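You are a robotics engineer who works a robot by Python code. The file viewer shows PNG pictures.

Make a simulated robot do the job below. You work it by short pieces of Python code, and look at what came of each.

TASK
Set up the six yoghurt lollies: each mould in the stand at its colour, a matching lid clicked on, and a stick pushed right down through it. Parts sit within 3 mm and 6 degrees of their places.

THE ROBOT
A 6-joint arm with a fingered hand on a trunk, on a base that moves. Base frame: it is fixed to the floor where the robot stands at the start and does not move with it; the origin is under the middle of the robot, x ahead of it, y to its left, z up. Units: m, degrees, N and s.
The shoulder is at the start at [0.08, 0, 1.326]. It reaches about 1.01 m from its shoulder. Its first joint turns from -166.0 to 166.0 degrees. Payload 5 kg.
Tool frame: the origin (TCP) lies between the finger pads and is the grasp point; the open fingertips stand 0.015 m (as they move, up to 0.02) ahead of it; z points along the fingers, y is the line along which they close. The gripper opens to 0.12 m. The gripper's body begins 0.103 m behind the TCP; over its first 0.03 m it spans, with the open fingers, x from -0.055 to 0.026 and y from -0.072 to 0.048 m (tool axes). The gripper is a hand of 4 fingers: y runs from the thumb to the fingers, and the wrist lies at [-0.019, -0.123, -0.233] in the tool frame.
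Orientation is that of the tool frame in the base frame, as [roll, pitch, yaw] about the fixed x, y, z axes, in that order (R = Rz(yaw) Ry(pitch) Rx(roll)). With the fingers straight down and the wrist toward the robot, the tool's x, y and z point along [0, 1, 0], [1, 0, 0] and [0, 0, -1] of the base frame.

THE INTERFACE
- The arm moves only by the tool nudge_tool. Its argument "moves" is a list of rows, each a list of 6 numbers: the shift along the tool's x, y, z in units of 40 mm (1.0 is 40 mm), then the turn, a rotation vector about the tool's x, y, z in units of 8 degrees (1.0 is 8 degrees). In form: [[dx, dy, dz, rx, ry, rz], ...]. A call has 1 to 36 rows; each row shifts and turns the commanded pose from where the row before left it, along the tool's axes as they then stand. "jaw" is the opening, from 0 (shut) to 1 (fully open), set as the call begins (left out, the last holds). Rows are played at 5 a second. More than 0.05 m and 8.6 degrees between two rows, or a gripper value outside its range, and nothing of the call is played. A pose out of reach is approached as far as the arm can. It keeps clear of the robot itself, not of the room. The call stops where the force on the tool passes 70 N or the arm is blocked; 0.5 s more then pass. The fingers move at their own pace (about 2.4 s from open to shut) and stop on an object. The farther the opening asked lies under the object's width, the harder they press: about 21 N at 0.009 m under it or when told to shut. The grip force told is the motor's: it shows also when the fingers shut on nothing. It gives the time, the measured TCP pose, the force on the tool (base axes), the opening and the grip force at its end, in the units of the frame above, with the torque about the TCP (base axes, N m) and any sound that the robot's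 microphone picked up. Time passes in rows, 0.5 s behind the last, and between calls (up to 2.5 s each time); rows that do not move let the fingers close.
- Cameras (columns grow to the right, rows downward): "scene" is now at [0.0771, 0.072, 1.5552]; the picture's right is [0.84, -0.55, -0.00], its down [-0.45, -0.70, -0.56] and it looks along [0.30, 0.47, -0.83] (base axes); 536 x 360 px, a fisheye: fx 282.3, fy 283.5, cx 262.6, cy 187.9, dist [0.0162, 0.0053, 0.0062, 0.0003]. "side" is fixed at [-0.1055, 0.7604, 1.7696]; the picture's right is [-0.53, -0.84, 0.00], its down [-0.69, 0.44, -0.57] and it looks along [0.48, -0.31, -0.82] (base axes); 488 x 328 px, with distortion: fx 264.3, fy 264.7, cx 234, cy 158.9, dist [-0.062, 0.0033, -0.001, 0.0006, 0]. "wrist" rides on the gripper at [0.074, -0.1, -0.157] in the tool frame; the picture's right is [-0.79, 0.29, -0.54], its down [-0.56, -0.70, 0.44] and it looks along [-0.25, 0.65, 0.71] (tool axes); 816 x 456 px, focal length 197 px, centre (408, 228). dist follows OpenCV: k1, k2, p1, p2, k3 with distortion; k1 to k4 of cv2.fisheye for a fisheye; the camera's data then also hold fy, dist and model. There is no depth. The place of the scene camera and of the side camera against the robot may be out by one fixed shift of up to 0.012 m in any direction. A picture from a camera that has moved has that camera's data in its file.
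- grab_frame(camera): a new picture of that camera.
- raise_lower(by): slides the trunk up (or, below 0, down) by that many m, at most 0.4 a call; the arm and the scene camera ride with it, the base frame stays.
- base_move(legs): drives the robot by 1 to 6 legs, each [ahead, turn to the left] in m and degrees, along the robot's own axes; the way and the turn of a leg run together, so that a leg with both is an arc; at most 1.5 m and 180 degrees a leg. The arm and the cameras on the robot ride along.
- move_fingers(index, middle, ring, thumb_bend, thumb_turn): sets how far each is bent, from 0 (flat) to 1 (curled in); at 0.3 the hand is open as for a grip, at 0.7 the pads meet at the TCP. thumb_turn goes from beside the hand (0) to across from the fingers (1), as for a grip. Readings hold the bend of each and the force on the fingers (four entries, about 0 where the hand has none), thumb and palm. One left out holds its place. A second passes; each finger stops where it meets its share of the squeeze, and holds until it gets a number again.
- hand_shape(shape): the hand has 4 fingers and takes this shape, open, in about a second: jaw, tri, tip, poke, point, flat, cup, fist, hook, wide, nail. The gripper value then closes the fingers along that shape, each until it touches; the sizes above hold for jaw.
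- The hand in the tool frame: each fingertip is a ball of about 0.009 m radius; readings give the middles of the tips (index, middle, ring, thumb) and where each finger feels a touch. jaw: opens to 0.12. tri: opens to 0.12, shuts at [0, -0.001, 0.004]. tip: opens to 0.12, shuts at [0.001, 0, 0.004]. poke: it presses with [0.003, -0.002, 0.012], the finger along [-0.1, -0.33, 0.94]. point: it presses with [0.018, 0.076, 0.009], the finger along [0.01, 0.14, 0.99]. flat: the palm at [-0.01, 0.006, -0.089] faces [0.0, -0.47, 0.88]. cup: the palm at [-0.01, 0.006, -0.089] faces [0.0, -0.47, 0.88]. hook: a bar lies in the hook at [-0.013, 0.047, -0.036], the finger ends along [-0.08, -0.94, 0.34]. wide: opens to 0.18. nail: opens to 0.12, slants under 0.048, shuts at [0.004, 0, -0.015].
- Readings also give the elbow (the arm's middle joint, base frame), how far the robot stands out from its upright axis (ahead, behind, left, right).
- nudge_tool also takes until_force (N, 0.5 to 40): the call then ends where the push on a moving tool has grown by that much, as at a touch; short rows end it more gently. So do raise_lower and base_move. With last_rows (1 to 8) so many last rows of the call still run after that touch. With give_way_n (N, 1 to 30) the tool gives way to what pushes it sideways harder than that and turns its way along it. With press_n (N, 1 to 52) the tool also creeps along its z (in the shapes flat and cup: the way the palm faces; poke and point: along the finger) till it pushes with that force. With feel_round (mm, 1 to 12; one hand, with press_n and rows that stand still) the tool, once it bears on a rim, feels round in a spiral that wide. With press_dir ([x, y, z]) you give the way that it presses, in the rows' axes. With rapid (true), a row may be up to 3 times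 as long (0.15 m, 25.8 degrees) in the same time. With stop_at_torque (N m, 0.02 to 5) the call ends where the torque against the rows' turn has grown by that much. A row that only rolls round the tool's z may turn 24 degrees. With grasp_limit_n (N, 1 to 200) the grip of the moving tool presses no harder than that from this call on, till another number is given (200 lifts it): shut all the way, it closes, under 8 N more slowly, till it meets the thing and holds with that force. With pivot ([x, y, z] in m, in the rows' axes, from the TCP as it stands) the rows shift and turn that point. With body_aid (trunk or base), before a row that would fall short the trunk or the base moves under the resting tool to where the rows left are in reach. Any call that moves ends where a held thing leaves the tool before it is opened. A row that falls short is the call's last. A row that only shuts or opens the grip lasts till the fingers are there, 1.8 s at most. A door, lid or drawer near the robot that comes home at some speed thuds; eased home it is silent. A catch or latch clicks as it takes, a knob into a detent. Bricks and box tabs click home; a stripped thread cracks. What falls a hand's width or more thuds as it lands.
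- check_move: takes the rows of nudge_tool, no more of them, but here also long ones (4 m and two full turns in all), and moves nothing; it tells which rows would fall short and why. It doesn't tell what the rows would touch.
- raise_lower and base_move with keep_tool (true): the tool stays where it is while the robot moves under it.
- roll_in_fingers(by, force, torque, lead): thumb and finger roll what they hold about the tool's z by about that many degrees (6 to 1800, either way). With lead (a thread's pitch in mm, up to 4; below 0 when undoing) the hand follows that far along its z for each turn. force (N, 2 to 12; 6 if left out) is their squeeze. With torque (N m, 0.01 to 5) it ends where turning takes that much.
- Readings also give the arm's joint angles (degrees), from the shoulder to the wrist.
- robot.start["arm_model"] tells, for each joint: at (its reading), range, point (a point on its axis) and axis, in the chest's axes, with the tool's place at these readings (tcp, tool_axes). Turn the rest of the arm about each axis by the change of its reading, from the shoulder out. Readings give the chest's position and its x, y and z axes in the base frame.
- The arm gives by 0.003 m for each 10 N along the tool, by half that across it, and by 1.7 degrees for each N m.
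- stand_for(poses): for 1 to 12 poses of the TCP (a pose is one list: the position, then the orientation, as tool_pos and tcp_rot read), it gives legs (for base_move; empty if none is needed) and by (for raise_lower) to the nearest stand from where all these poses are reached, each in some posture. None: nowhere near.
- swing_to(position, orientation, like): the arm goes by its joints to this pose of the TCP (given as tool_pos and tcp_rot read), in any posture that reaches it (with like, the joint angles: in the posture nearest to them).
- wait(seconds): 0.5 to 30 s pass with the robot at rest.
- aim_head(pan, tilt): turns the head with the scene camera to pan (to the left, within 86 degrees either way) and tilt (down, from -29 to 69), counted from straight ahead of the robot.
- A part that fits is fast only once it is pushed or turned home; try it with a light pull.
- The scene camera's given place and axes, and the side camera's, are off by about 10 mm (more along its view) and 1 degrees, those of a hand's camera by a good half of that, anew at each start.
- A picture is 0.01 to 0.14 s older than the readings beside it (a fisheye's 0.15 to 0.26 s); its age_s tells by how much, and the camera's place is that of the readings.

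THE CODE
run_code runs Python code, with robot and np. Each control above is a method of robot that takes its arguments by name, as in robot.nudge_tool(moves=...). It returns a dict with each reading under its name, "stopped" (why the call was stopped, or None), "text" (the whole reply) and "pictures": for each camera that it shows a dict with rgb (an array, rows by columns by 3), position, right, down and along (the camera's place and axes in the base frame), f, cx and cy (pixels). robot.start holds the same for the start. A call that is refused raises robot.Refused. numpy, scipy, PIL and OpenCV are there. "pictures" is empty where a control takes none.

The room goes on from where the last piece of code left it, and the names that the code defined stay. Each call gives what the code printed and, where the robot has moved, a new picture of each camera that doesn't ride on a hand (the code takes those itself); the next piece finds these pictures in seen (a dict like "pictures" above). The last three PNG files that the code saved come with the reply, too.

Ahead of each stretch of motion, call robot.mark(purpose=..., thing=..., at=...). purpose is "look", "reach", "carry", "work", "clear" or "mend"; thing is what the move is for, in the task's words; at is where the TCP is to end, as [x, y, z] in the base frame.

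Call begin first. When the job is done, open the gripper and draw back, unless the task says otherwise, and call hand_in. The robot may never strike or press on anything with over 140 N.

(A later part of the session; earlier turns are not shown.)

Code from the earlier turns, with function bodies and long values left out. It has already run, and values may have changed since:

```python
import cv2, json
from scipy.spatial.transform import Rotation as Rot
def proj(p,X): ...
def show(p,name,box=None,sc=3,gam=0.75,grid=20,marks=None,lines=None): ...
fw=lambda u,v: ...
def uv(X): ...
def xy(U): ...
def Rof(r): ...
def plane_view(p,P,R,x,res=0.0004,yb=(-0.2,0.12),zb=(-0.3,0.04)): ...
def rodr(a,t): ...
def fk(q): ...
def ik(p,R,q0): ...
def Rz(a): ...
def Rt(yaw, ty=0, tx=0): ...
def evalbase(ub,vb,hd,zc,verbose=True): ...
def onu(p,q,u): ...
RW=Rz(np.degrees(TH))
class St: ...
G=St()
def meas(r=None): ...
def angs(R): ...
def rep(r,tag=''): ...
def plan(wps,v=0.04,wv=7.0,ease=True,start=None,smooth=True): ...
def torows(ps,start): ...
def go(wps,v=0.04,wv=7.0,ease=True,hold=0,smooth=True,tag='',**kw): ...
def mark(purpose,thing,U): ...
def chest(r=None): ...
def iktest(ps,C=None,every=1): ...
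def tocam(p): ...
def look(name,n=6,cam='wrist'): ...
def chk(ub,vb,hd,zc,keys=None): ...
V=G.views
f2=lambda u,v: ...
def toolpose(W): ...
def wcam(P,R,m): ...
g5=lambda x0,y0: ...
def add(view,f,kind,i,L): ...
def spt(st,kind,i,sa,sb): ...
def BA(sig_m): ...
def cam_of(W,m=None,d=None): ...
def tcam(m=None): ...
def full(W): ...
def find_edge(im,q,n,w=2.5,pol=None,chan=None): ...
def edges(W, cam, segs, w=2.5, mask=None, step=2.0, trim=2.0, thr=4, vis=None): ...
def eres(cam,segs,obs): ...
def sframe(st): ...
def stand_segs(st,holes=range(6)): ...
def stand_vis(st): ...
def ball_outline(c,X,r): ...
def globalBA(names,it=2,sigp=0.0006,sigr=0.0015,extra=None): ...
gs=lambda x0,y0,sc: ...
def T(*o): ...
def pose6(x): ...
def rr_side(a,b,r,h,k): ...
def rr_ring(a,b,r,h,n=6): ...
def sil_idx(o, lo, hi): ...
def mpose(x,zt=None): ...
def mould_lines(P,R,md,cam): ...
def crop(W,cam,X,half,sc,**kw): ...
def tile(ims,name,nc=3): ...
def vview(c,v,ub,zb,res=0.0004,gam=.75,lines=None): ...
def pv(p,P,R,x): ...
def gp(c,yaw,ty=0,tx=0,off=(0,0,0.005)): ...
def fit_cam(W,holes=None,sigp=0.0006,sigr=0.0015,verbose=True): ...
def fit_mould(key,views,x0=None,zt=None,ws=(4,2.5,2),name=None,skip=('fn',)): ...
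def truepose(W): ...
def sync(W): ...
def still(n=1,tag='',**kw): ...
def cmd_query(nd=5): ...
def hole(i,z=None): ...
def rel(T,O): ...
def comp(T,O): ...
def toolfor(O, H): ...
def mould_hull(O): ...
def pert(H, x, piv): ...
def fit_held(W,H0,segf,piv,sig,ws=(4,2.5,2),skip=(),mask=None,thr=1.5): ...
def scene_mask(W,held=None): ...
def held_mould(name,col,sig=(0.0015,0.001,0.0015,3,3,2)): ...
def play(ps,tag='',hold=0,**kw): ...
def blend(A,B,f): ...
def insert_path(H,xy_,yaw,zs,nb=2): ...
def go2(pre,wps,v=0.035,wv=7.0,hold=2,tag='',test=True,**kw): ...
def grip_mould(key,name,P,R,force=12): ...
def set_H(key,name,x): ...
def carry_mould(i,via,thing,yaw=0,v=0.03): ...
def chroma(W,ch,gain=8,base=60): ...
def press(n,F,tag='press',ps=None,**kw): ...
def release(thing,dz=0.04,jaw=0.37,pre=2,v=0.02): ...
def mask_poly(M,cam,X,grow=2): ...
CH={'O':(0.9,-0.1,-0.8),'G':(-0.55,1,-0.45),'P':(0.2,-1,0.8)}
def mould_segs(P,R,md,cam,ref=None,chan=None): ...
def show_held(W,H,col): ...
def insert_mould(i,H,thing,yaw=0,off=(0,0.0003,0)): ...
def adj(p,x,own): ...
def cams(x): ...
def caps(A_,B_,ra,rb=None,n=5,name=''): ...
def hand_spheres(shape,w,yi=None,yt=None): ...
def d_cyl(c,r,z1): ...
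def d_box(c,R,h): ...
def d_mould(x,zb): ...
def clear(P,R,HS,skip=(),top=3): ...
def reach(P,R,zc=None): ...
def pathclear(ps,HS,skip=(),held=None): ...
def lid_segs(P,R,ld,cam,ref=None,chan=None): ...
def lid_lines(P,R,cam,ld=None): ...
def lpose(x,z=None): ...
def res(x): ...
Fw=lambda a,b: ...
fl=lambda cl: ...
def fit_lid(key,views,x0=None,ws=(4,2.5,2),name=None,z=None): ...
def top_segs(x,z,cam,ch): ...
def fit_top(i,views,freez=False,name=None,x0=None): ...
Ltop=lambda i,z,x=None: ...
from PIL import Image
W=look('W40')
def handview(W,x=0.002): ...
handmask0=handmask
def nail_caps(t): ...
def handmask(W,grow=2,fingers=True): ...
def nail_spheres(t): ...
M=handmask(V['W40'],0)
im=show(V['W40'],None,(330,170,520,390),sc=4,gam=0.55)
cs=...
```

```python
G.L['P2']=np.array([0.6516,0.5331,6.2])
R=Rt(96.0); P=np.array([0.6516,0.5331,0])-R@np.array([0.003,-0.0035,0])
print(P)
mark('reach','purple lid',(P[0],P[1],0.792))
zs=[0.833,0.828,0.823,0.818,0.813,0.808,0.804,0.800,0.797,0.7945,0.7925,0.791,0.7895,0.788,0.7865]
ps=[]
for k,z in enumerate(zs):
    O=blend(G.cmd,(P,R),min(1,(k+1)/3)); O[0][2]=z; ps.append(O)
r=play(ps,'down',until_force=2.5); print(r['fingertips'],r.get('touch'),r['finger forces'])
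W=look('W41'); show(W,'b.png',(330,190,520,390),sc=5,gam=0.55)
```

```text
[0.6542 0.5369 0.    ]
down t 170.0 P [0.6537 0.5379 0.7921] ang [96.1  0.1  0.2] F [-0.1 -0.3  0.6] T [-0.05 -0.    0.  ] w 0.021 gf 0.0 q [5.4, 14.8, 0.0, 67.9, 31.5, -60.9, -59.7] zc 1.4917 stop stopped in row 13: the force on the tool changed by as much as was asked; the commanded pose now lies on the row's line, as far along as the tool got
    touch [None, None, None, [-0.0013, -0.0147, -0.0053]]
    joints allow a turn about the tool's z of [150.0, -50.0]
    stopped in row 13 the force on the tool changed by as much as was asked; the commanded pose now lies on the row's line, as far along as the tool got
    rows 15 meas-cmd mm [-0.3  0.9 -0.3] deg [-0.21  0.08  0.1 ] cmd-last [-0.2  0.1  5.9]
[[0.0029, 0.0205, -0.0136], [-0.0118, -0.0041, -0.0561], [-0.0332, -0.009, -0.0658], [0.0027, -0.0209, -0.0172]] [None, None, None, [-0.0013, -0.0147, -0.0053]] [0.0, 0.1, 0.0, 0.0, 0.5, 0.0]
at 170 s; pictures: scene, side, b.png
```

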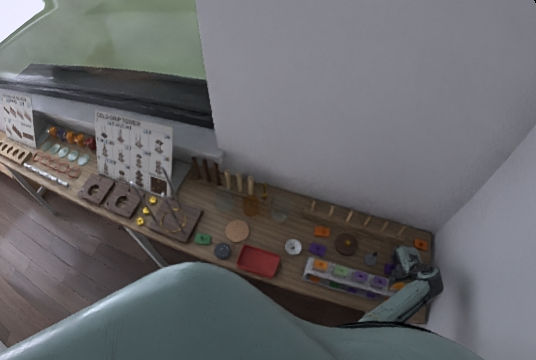

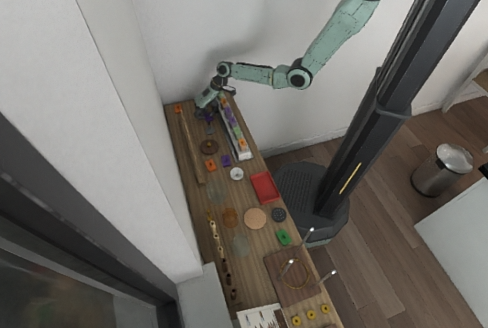

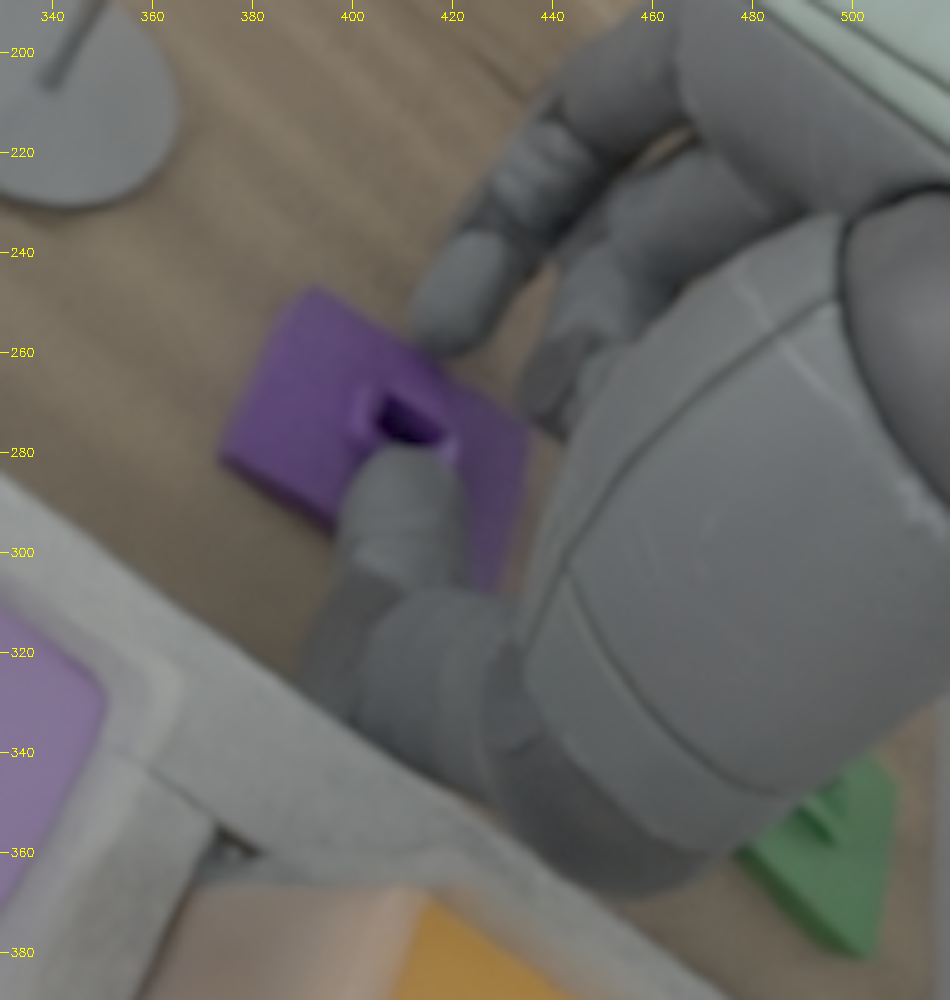

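```python
P,R=G.cmd
P1=P+[0,-0.0008,0.0005]; P2=P+[0,-0.002,0.0003]; P3=P+[0,-0.003,-0.0003]
r=play([(P1,R),(P1,R),(P2,R),(P2,R),(P3,R)],'shut',hold=3,jaw=0.0,grasp_limit_n=6); print(r['fingertips'],r.get('touch'),r['finger forces'])
W=look('W42'); show(W,'b.png',(330,190,520,390),sc=5,gam=0.55)
```

```text
shut t 172.2 P [0.6543 0.5363 0.7914] ang [96.   0.1  0.5] F [-0.6  3.4  0.5] T [-0.16 -0.02 -0.07] w 0.0193 gf 6.0 q [5.6, 14.7, 0.0, 68.3, 31.2, -61.3, -59.5] zc 1.4918 stop None
    mean force [-0.18, 3.81, 0.1]
    touch [[-0.0017, 0.0131, -0.0078], None, None, [0.0003, -0.012, -0.0087]]
    joints allow a turn about the tool's z of [150.0, -50.0]
    rows 8 meas-cmd mm [ 0.3  2.3 -0.7] deg [-0.51  0.05 -0.  ] cmd-last [0. 0. 0.]
[[0.0036, 0.0188, -0.0147], [-0.01, -0.0036, -0.0692], [-0.0327, -0.0057, -0.0774], [0.0038, -0.0184, -0.0173]] [[-0.0017, 0.0131, -0.0078], None, None, [0.0003, -0.012, -0.0087]] [6.1, 0.0, 0.0, 0.1, 9.6, 0.0]
at 172 s; pictures: scene, side, b.png
```

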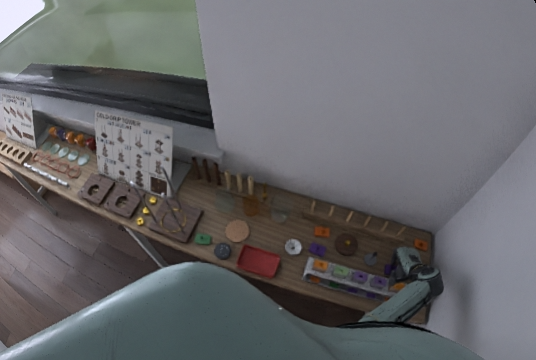

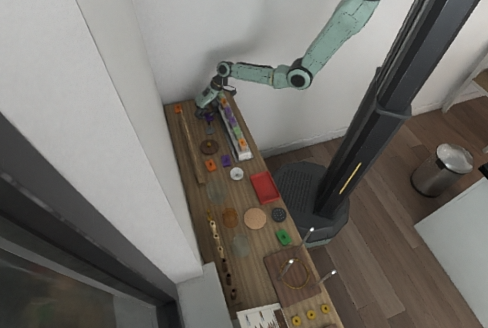

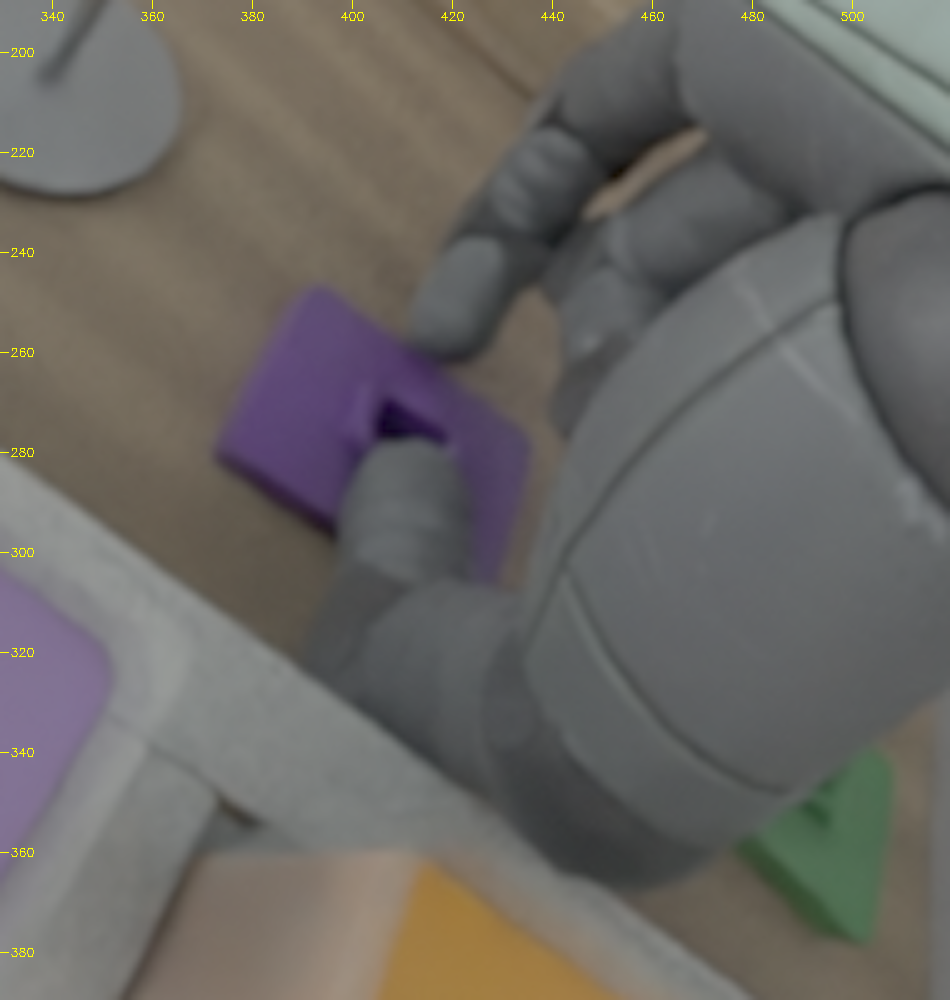

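```python
P,R=G.cmd
mark('mend','purple lid',(P[0]-0.0006,0.5445,P[2]))
r=play([(P+[-0.0002,0.003,0],R),(P+[-0.0005,0.007,0],R),(P+[-0.0007,0.0105,0],R)],'drag',hold=1); print(r['fingertips'],r.get('touch'),r['finger forces'])
W=look('W43'); x=fit_lid('P2',['W43'],x0=[0.651,0.539,6.2],name='a.png')
```

```text
drag t 173.0 P [0.6554 0.5443 0.7926] ang [96.   0.2  0.1] F [ 0.  -0.5 -0.6] T [-0.04  0.    0.02] w 0.0193 gf 5.8 q [4.9, 15.6, 0.0, 66.7, 31.4, -60.4, -59.3] zc 1.4918 stop None
    touch [[-0.0022, 0.0126, -0.0068], None, None, [0.0004, -0.0121, -0.0086]]
    joints allow a turn about the tool's z of [140.0, -50.0]
    rows 4 meas-cmd mm [ 2.1 -0.2  0.5] deg [-0.12  0.19 -0.  ] cmd-last [0. 0. 0.]
[[0.0036, 0.0188, -0.0147], [-0.01, -0.0036, -0.0692], [-0.0327, -0.0057, -0.0774], [0.0029, -0.0204, -0.0174]] [[-0.0022, 0.0126, -0.0068], None, None, [0.0004, -0.0121, -0.0086]] [4.9, 0.0, 0.1, 0.1, 5.5, 0.0]
lid P2 [0.6524 0.5397 4.3026] n 85 med 0.19 px
at 173 s; pictures: scene, side, a.png
```

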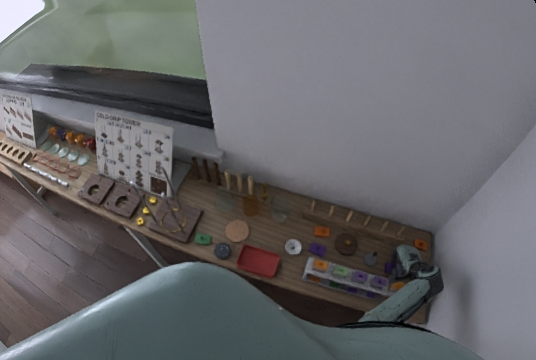

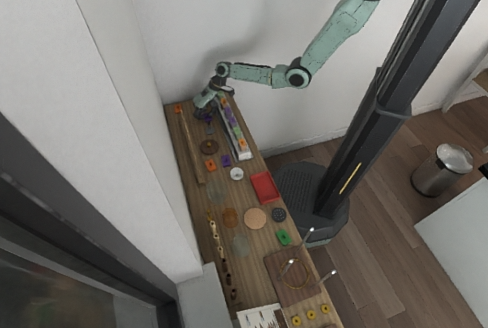

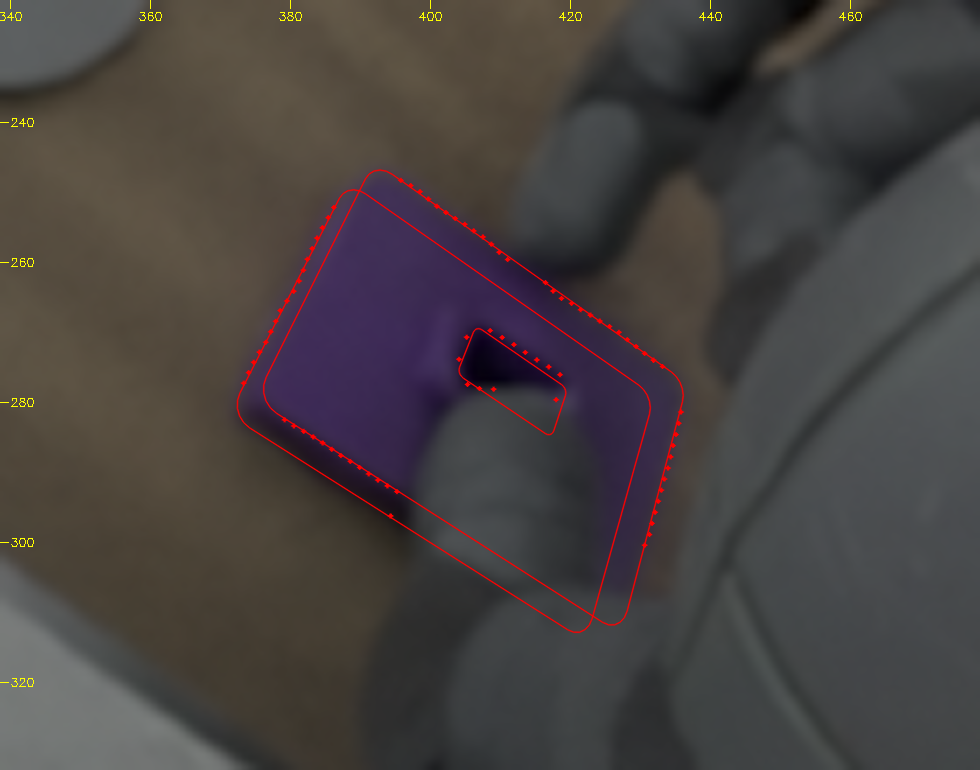

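```python
G.L['P2']=x
P,R=G.cmd
r=play([(P,R),(P,R),(P+[0,0,0.003],R)],'ease',jaw=0.19); print(r['fingertips'],r.get('touch'),r['finger forces'])
R2=Rt(95.0); Pc=np.array([x[0],x[1]+0.0005,0])-R2@np.array([0.002,0,0])
r=play([(np.array([Pc[0],P[1]-0.002,0.7955]),R2),(np.array([Pc[0],Pc[1],0.7955]),R2),(np.array([Pc[0],Pc[1],0.7945]),R2),(np.array([Pc[0],Pc[1],0.793]),R2),(np.array([Pc[0],Pc[1],0.7922]),R2)],'centre',jaw=0.12); print(r['fingertips'],r.get('touch'),r['finger forces'])
W=look('W44'); show(W,'b.png',(350,220,470,330),sc=7,gam=0.55)
```

```text
ease t 174.1 P [0.6553 0.5434 0.7943] ang [96.   0.2  0.1] F [-0.9 -0.3  0.9] T [0.01 0.   0.03] w 0.0217 gf 0.0 q [4.9, 15.4, 0.0, 67.5, 31.3, -60.8, -59.1] zc 1.4918 stop None
    joints allow a turn about the tool's z of [140.0, -50.0]
    rows 3 meas-cmd mm [ 1.9 -1.1 -0.8] deg [-0.12  0.19 -0.  ] cmd-last [0. 0. 0.]
[[0.004, 0.0212, -0.0138], [-0.0112, -0.0036, -0.0653], [-0.0334, -0.0084, -0.073], [0.0031, -0.021, -0.0171]] None [0.0, 0.0, 0.0, 0.1, 0.0, 0.0]
centre t 175.6 P [0.6543 0.5404 0.7923] ang [95.1  0.2  0.2] F [ 0.3 -0.9  2.6] T [0.04 0.04 0.  ] w 0.0142 gf 0.0 q [5.1, 14.9, 0.0, 67.8, 31.2, -60.2, -58.7] zc 1.4918 stop None
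    touch [[0.009, 0.013, -0.0063], None, None, [-0.0006, -0.0121, -0.0061]]
    joints allow a turn about the tool's z of [140.0, -50.0]
    rows 5 meas-cmd mm [-0.1 -0.   0.1] deg [-0.22  0.18  0.1 ] cmd-last [0. 0. 0.]
[[0.0053, 0.015, -0.0157], [-0.0116, -0.0052, -0.0556], [-0.0327, -0.0083, -0.065], [0.0035, -0.0184, -0.0174]] [[0.009, 0.013, -0.0063], None, None, [-0.0006, -0.0121, -0.0061]] [1.9, 0.0, 0.0, 0.1, 0.4, 0.1]
at 176 s; pictures: scene, side, b.png
```

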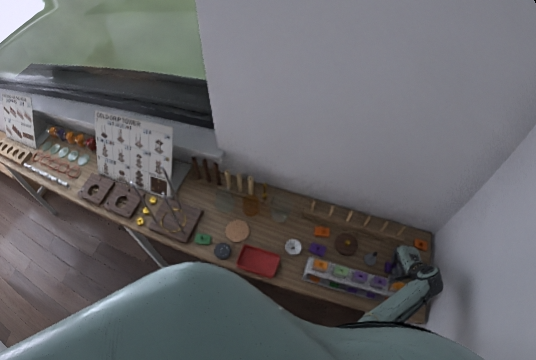

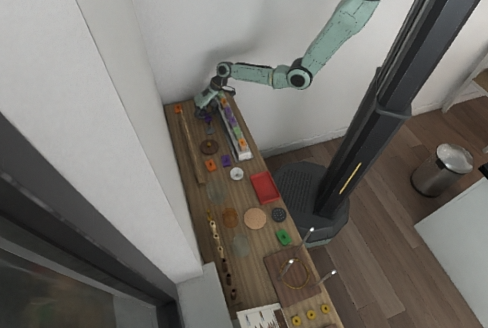

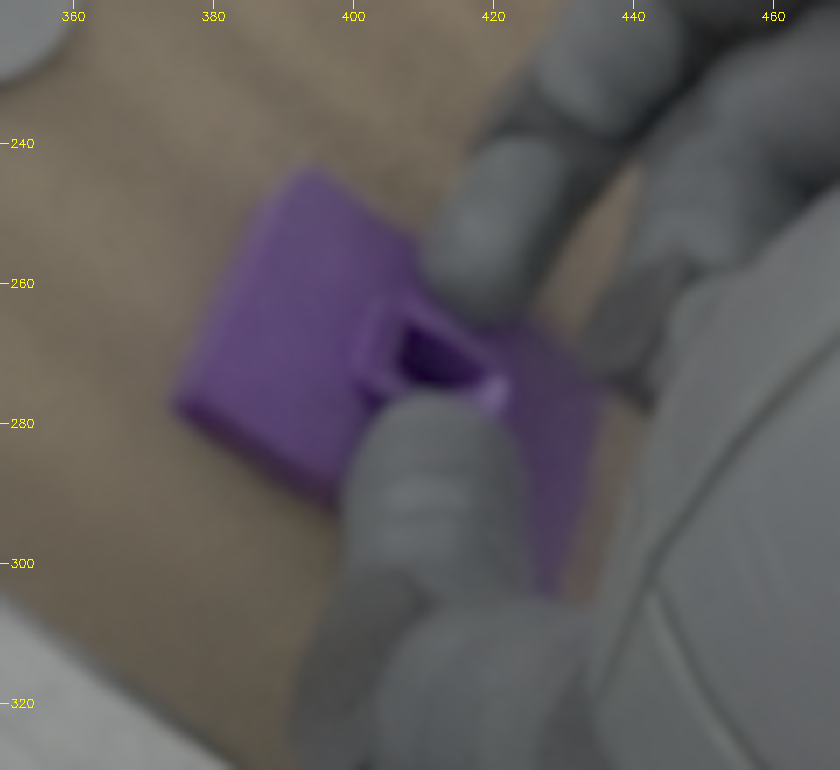

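```python
r=still(6,'shut',jaw=0.0,grasp_limit_n=7); print(r.get('touch'))
W=look('W45'); show(W,'b.png',(350,220,470,330),sc=7,gam=0.55)
```

```text
shut t 177.3 P [0.6542 0.5406 0.7924] ang [95.2  0.2  0.2] F [ 0.6 -1.1  3.3] T [0.01 0.03 0.02] w 0.0092 gf 6.6 q [5.1, 14.9, 0.0, 67.8, 31.3, -60.3, -58.6] zc 1.4918 stop None
    mean force [0.05, -0.45, 2.92]
    touch [[0.0028, 0.0086, -0.0083], None, None, [0.001, -0.0081, -0.0088]]
    joints allow a turn about the tool's z of [140.0, -50.0]
    tips [[0.0053, 0.0131, -0.0147], [-0.0122, -0.0034, -0.0651], [-0.0322, -0.0075, -0.073], [0.003, -0.0151, -0.0174]] ff [6.4, 0.0, 0.0, 0.0, 5.4, 0.0]
[[0.0028, 0.0086, -0.0083], None, None, [0.001, -0.0081, -0.0088]]
at 177 s; pictures: scene, side, b.png
```

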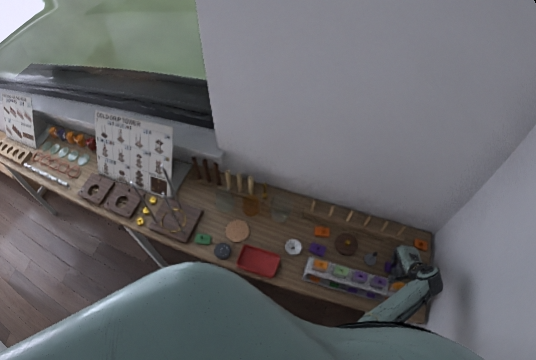

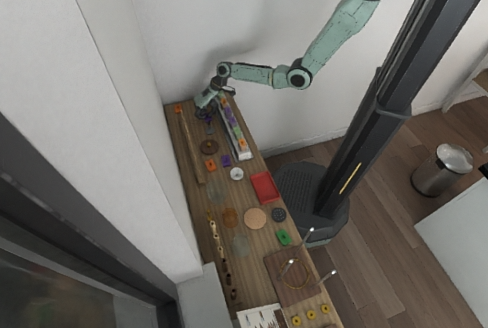

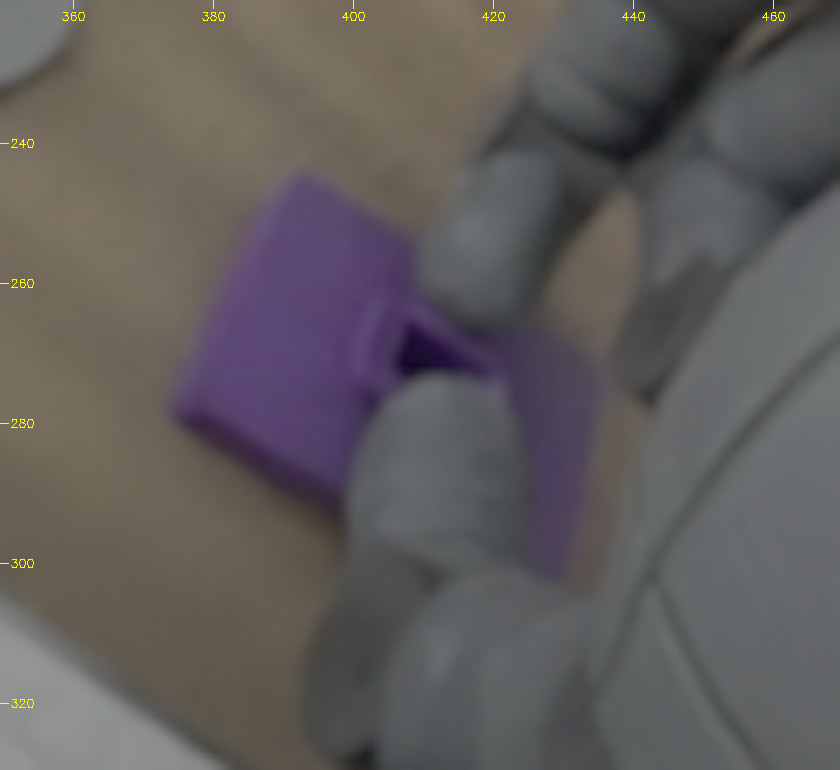

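```python
P,R=G.cmd
mark('carry','purple lid',(hole(4)[0]+0.002,hole(4)[1],0.873))
r=play([(P+[0,0,dz],R) for dz in (0.002,0.006,0.012,0.017)],'lift',hold=1); print(r['fingertips'],r.get('touch'),r['finger forces'])
W=look('W46')
H0=(np.array([0.002,0.0,-0.0062]),np.diag([-1.,1,-1]))
H,ob=fit_held(W,H0,lambda P,R,c,ref:lid_segs(P,R,G.ld,c,ref,CH['P']),(0,0,0),np.array([.003,.003,.001,6,6,6]),(4,2.5,2),thr=2)
show(W,'b.png',(350,220,470,330),sc=7,gam=0.55,lines=lid_lines(*H,tcam()),marks=[o[1] for o in ob]); print(H)
```

```text
lift t 178.5 P [0.6543 0.5398 0.8103] ang [95.1  0.1  0.2] F [ 0.7 -0.7  0.3] T [-0.01 -0.02  0.  ] w 0.0087 gf 7.0 q [5.1, 14.3, 0.0, 71.5, 30.3, -62.9, -56.8] zc 1.4918 stop None
    touch [[0.0024, 0.0064, -0.0087], None, None, [-0.0005, -0.008, -0.0097]]
    joints allow a turn about the tool's z of [150.0, -60.0]
    rows 5 meas-cmd mm [-0.1 -0.7  1.1] deg [-0.21  0.08  0.1 ] cmd-last [0. 0. 0.]
[[0.0053, 0.0131, -0.0147], [-0.0117, -0.0027, -0.0686], [-0.0337, -0.0044, -0.0773], [0.003, -0.0151, -0.0174]] [[0.0024, 0.0064, -0.0087], None, None, [-0.0005, -0.008, -0.0097]] [5.2, 0.0, 0.1, 0.0, 5.1, 0.0]
held d mm [ 1.6 -1.3  0.1] deg [ 0.8 -1.5 -0.8] sd [0.3 0.4 0.7] [0.7 0.8 0.5] n 81 med 0.14
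(array([ 0.0036, -0.0013, -0.0061]), array([[-0.9996,  0.0132,  0.0269],
       [ 0.0135,  0.9998,  0.0133],
       [-0.0267,  0.0137, -0.9996]]))
at 179 s; pictures: scene, side, b.png
```

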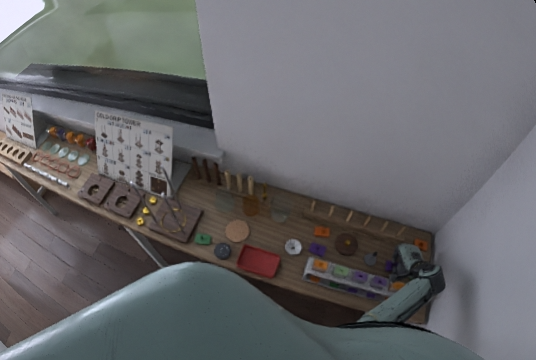

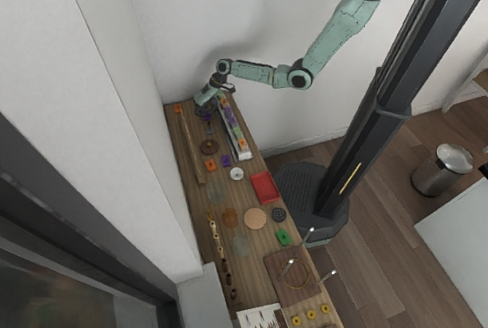

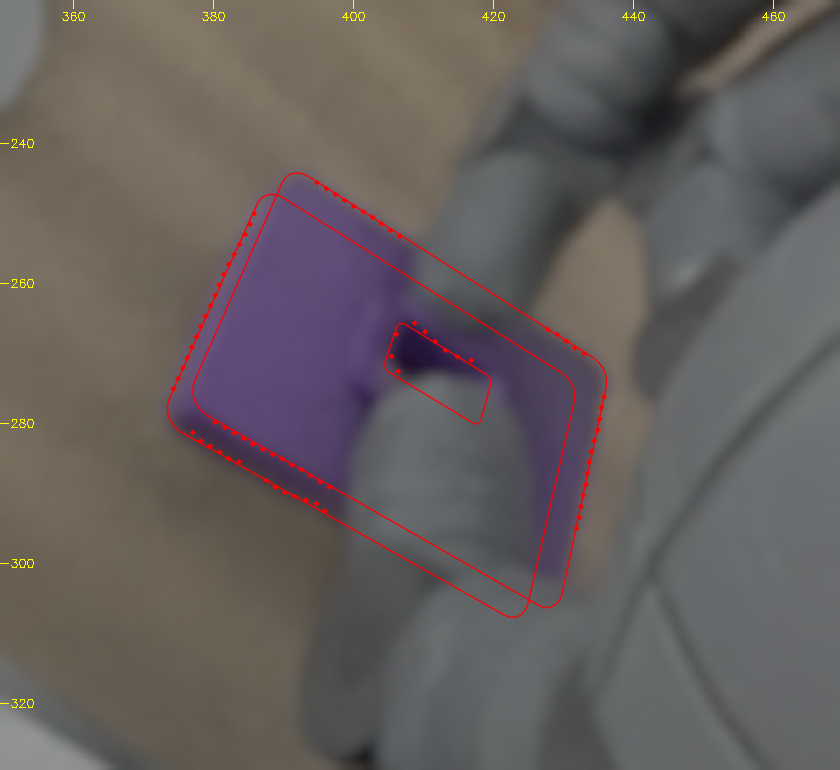

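```python
G.H=H; P,R=G.cmd
T4=toolfor((np.array([0.5881,0.4478,0.8905]),Rz(-1.0)),H); print(T4[0],angs(T4[1]))
wps=[(np.array([0.652,0.541,0.86]),R),(np.array([0.635,0.52,0.895]),blend(G.cmd,T4,0.3)[1]),(T4[0]+[0.006,0.009,0.012],T4[1]),T4]
ps,_=plan(wps,0.022); HS=nail_spheres(G.r['fingertips']); print(pathclear(ps,HS,skip=('lP2',)))
go2(0,wps,v=0.022,hold=2,tag='carry'); print(G.r['fingertips'],G.r.get('touch'))
W=look('W47')
H,ob=fit_held(W,G.H,lambda P,R,c,ref:lid_segs(P,R,G.ld,c,ref,CH['P']),(0,0,0),np.array([.002,.002,.0007,3,3,3]),(3,2.5,2),thr=2)
show(W,'b.png',(330,200,490,350),sc=6,gam=0.55); print(H); print(G.occupied.keys())
```

```text
[0.5915 0.4491 0.8844] [88.246   1.5393 -0.7624]
[(13.7, 'm4', 'index', 10), (14.3, 'm5', 'thumb', 0), (15.4, 'standtop', 'thumb', 0), (31.7, 'standbase', 'thumb', 0), (34.6, 'm6', 'thumb', 0)]
carry t 181.2 P [0.5926 0.4515 0.8847] ang [88.   1.5 -0.7] F [ 0.7 -0.  -0.2] T [ 0.02  0.01 -0.01] w 0.0086 gf 7.0 q [7.1, -3.5, 0.0, 105.6, 26.6, -75.1, -43.4] zc 1.4918 stop None
    mean force [-0.02, 0.13, -0.13]
    touch [[0.0006, 0.0064, -0.0074], None, None, [0.0009, -0.0084, -0.0091]]
    joints allow a turn about the tool's z of [130.0, -80.0]
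    rows 13 meas-cmd mm [1.  2.5 0.3] deg [-0.06 -0.04 -0.24] cmd-last [0. 0. 0.]
[[0.0053, 0.0131, -0.0147], [-0.0126, -0.0023, -0.0683], [-0.0337, -0.0044, -0.0773], [0.003, -0.0151, -0.0174]] [[0.0006, 0.0064, -0.0074], None, None, [0.0009, -0.0084, -0.0091]]
held d mm [ 0.1 -0.8 -0.2] deg [-3.3 -0.1 -0.8] sd [0.2 0.4 0.6] [1.2 0.8 0.6] n 80 med 0.27
(array([ 0.0037, -0.0021, -0.0063]), array([[-0.9992,  0.0279,  0.0289],
       [ 0.0265,  0.9986, -0.0454],
       [-0.0302, -0.0446, -0.9986]]))
dict_keys([5, 6, 4, 3, 1, 2])
at 181 s; pictures: scene, side, b.png
```

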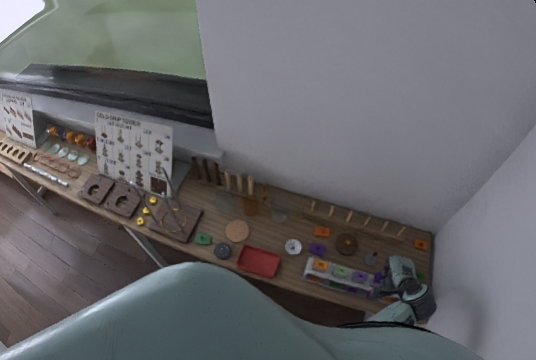

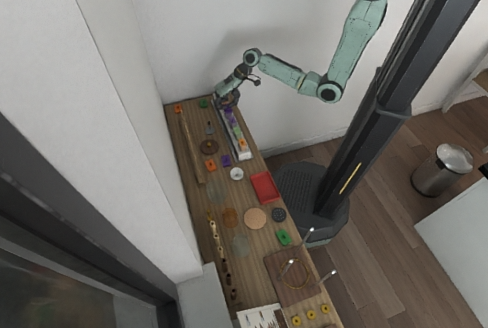

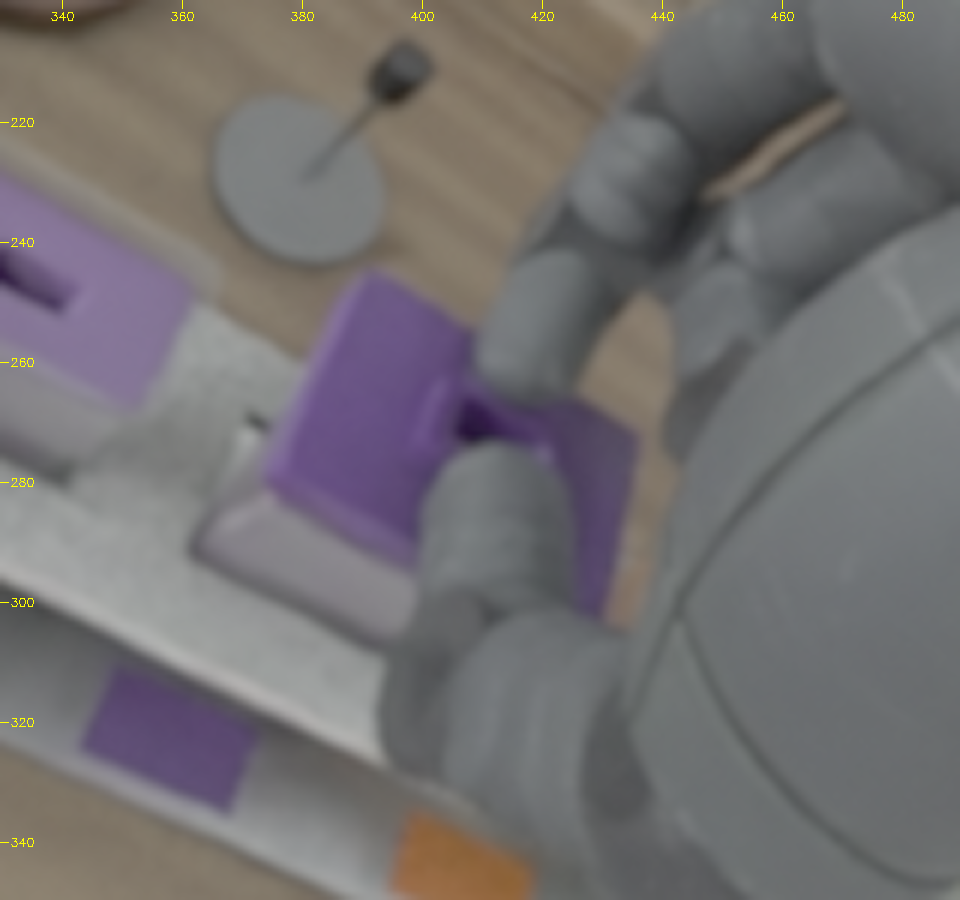

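```python
def lidpts(H):
    a,b,h=G.ld[:3]; X=np.array([[i*(a+.001),j*(b+.001),k] for i in(-1,1) for j in(-1,1) for k in(0.001,-h-.001)]); return X@H[1].T+H[0]
def hovercheck(W,H,i,others=(),name='a.png'):
    scene_mask(W,lidpts(H)); fit_cam(W); c=cam_of(W); O=comp(truepose(W),H)
    print('lid world',O[0],'rot',np.round(np.degrees(Rot.from_matrix(O[1]).as_rotvec()),1),' true-cmd mm',np.round((truepose(W)[0]-W['cmd'][0])*1000,1))
    L=lid_lines(*H,tcam())
    for k in (i,)+tuple(others):
        m=G.M.get(k,np.r_[hole(k)[:2],G.psi]); L+=mould_lines(np.r_[m[:2],G.zs],Rz(m[2]),G.md,c)[1:]
    show(W,name,(290,190,480,350),sc=6,gam=0.6,lines=L); return O
G.M={1:np.array([0.3831,0.450,-0.3]),3:np.array([0.5203,0.449,-0.8]),4:np.array([0.5881,0.4477,-1.4]),5:np.array([0.6555,0.4477,-0.9])}
W=V['W47']; O=hovercheck(W,G.H,4,(3,))
x=fit_top(3,['W47'],name='w.png'); print(G.md)
```

```text
cam fit n 215 rms 0.24 d [-0.6 -0.6 -0.1 -0.4  0.4  0.6]
lid world [0.5881 0.45   0.8906] rot [-0.1 -0.  -1.2]  true-cmd mm [-0.   2.2  0.1]
mould 3 top [ 0.5203  0.4483 -0.0677  0.8715] off mm [ 0.5 -0.4] dz 0.0 n 62 med 0.19
[0.0185 0.0105 0.0221 0.0125 0.0708 0.024  0.0145 0.0765 0.003  0.008  0.0032]
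at 181 s; pictures: a.png, w.png
```

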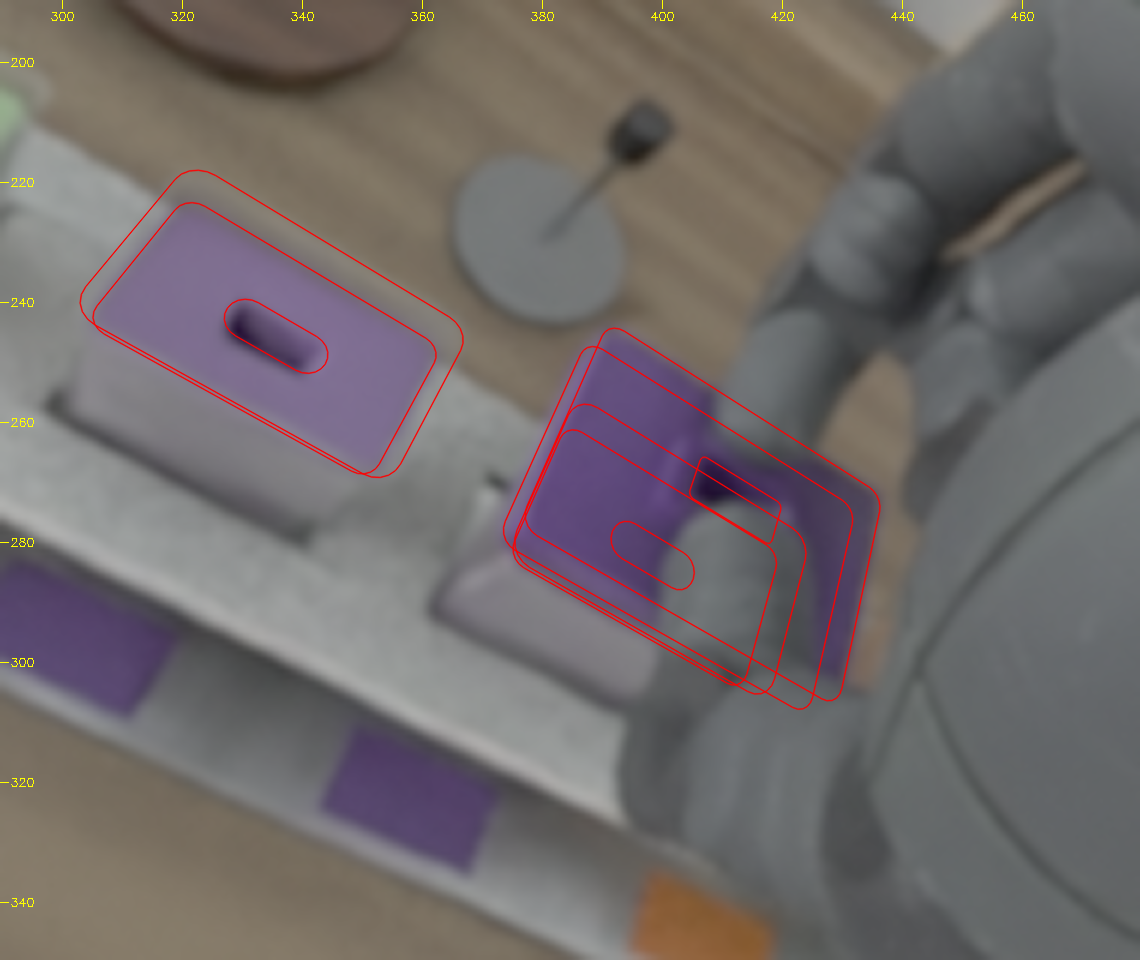

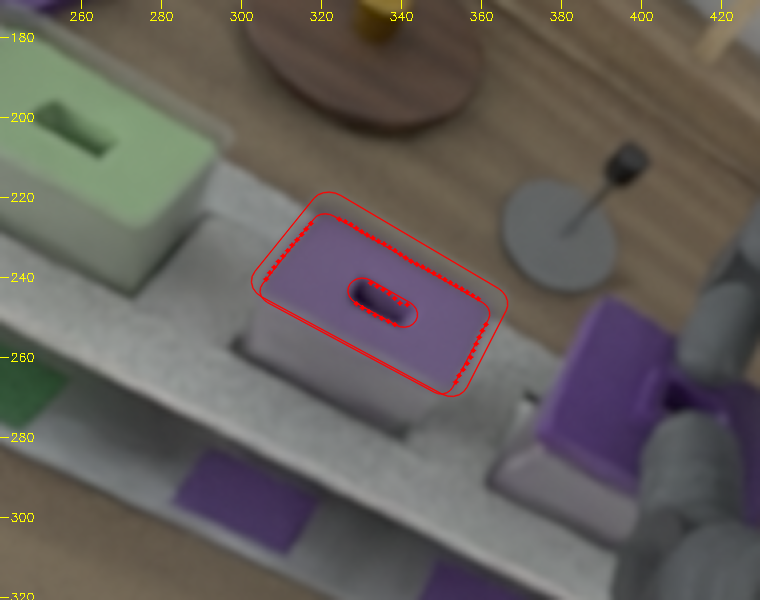

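```python
ps=insert_path(G.H,(0.5881,0.4468),-1.0,[0.889,0.8872,0.8858])
r=play(ps,'lower',hold=1); print(r['fingertips'],r.get('touch'),r['finger forces'])
W=look('W48'); O=hovercheck(W,G.H,4,(3,))
```

```text
lower t 182.1 P [0.5909 0.4491 0.8802] ang [88.1  1.5 -0.7] F [-0.2 -0.7 -0.3] T [-0.03 -0.01  0.02] w 0.0086 gf 6.9 q [7.4, -3.7, 0.0, 105.1, 26.8, -74.6, -43.9] zc 1.4918 stop None
    touch [[0.0006, 0.0055, -0.0083], None, None, [-0.0002, -0.0076, -0.0093]]
    joints allow a turn about the tool's z of [130.0, -80.0]
    rows 4 meas-cmd mm [-0.7  1.1  0.5] deg [-0.06 -0.04 -0.14] cmd-last [0. 0. 0.]
[[0.0053, 0.0131, -0.0147], [-0.0126, -0.0023, -0.0683], [-0.0337, -0.0044, -0.0773], [0.003, -0.0151, -0.0174]] [[0.0006, 0.0055, -0.0083], None, None, [-0.0002, -0.0076, -0.0093]] [5.2, 0.0, 0.0, 0.1, 5.1, 0.0]
cam fit n 213 rms 0.24 d [-0.  -0.6 -0.1 -0.6  0.   0.2]
lid world [0.5879 0.4475 0.8863] rot [-0.2 -0.  -1.2]  true-cmd mm [-0.2  0.7  0.5]
at 182 s; pictures: scene, side, a.png
```

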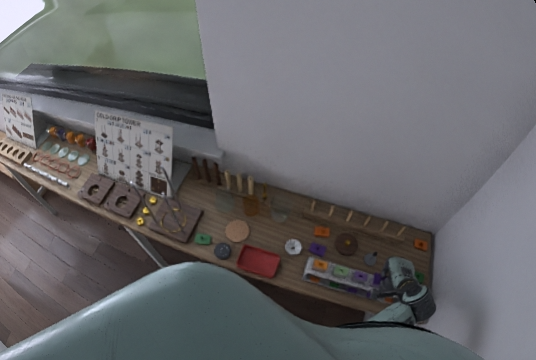

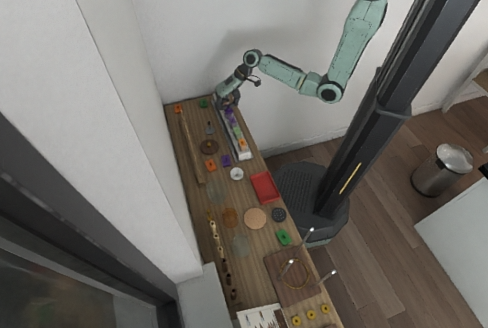

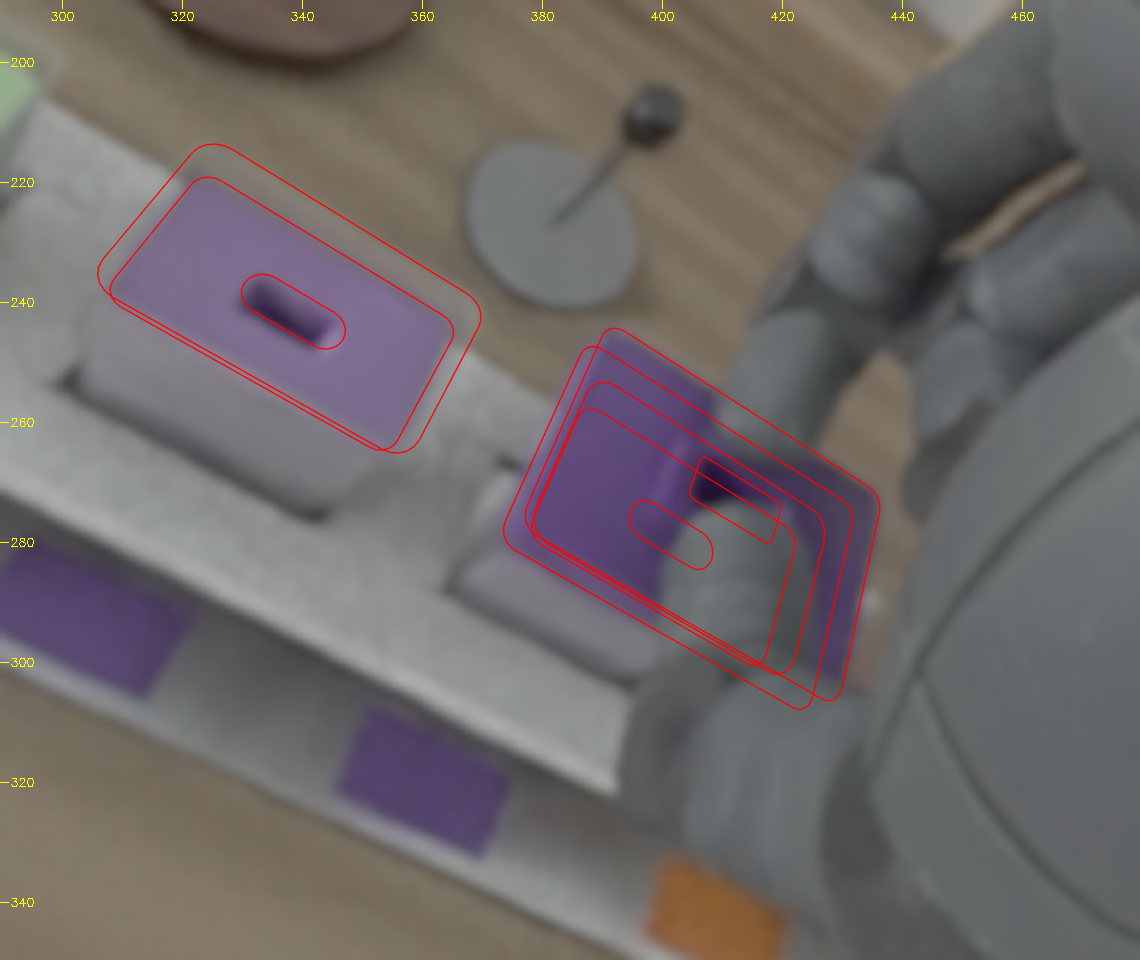

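```python
mark('work','purple lid',G.cmd[0]-[0,0,0.007])
r=press(7,7.0,'press7')
W=look('W49')
H,ob=fit_held(W,G.H,lambda P,R,c,ref:lid_segs(P,R,G.ld,c,ref,CH['P']),(0,0,0),np.array([.002,.002,.001,3,3,3]),(3,2.5,2),thr=2)
O=hovercheck(W,H,4,(3,))
```

```text
press7 t 183.7 P [0.5923 0.4488 0.8762] ang [88.1  1.4 -0.8] F [-1.7 -1.3  6.3] T [-0.02 -0.   -0.01] w 0.0094 gf 7.1 q [7.4, -3.7, 0.0, 104.2, 27.0, -73.8, -44.3] zc 1.4915 stop None
    mean force [-1.05, -0.38, 4.79]
    touch [[0.0014, 0.0054, -0.0094], None, None, [-0.0001, -0.0083, -0.0093]]
    joints allow a turn about the tool's z of [140.0, -80.0]
    heard snap
    rows 7 meas-cmd mm [0.5 0.  3.6] deg [ 0.04 -0.16 -0.1 ] cmd-last [ 0.2  0.7 -7.1]
     [[0.0053, 0.0131, -0.0147], [-0.0126, -0.0023, -0.0683], [-0.0337, -0.0044, -0.0773], [0.0029, -0.0168, -0.0178]] [[0.0014, 0.0054, -0.0094], None, None, [-0.0001, -0.0083, -0.0093]] [7.2, 0.0, 0.1, 0.0, 8.4, 0.1]
held d mm [ 0.1 -0.3 -0.3] deg [0.7 0.9 0.1] sd [0.3 0.4 0.7] [0.9 0.8 0.5] n 71 med 0.10
cam fit n 210 rms 0.21 d [-0.5 -0.3 -0.4 -0.4 -1.1  0.3]
lid world [0.588  0.4477 0.8824] rot [-0.8  0.7 -1.3]  true-cmd mm [-0.3  0.5  3.4]
at 184 s; pictures: scene, side, a.png
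```

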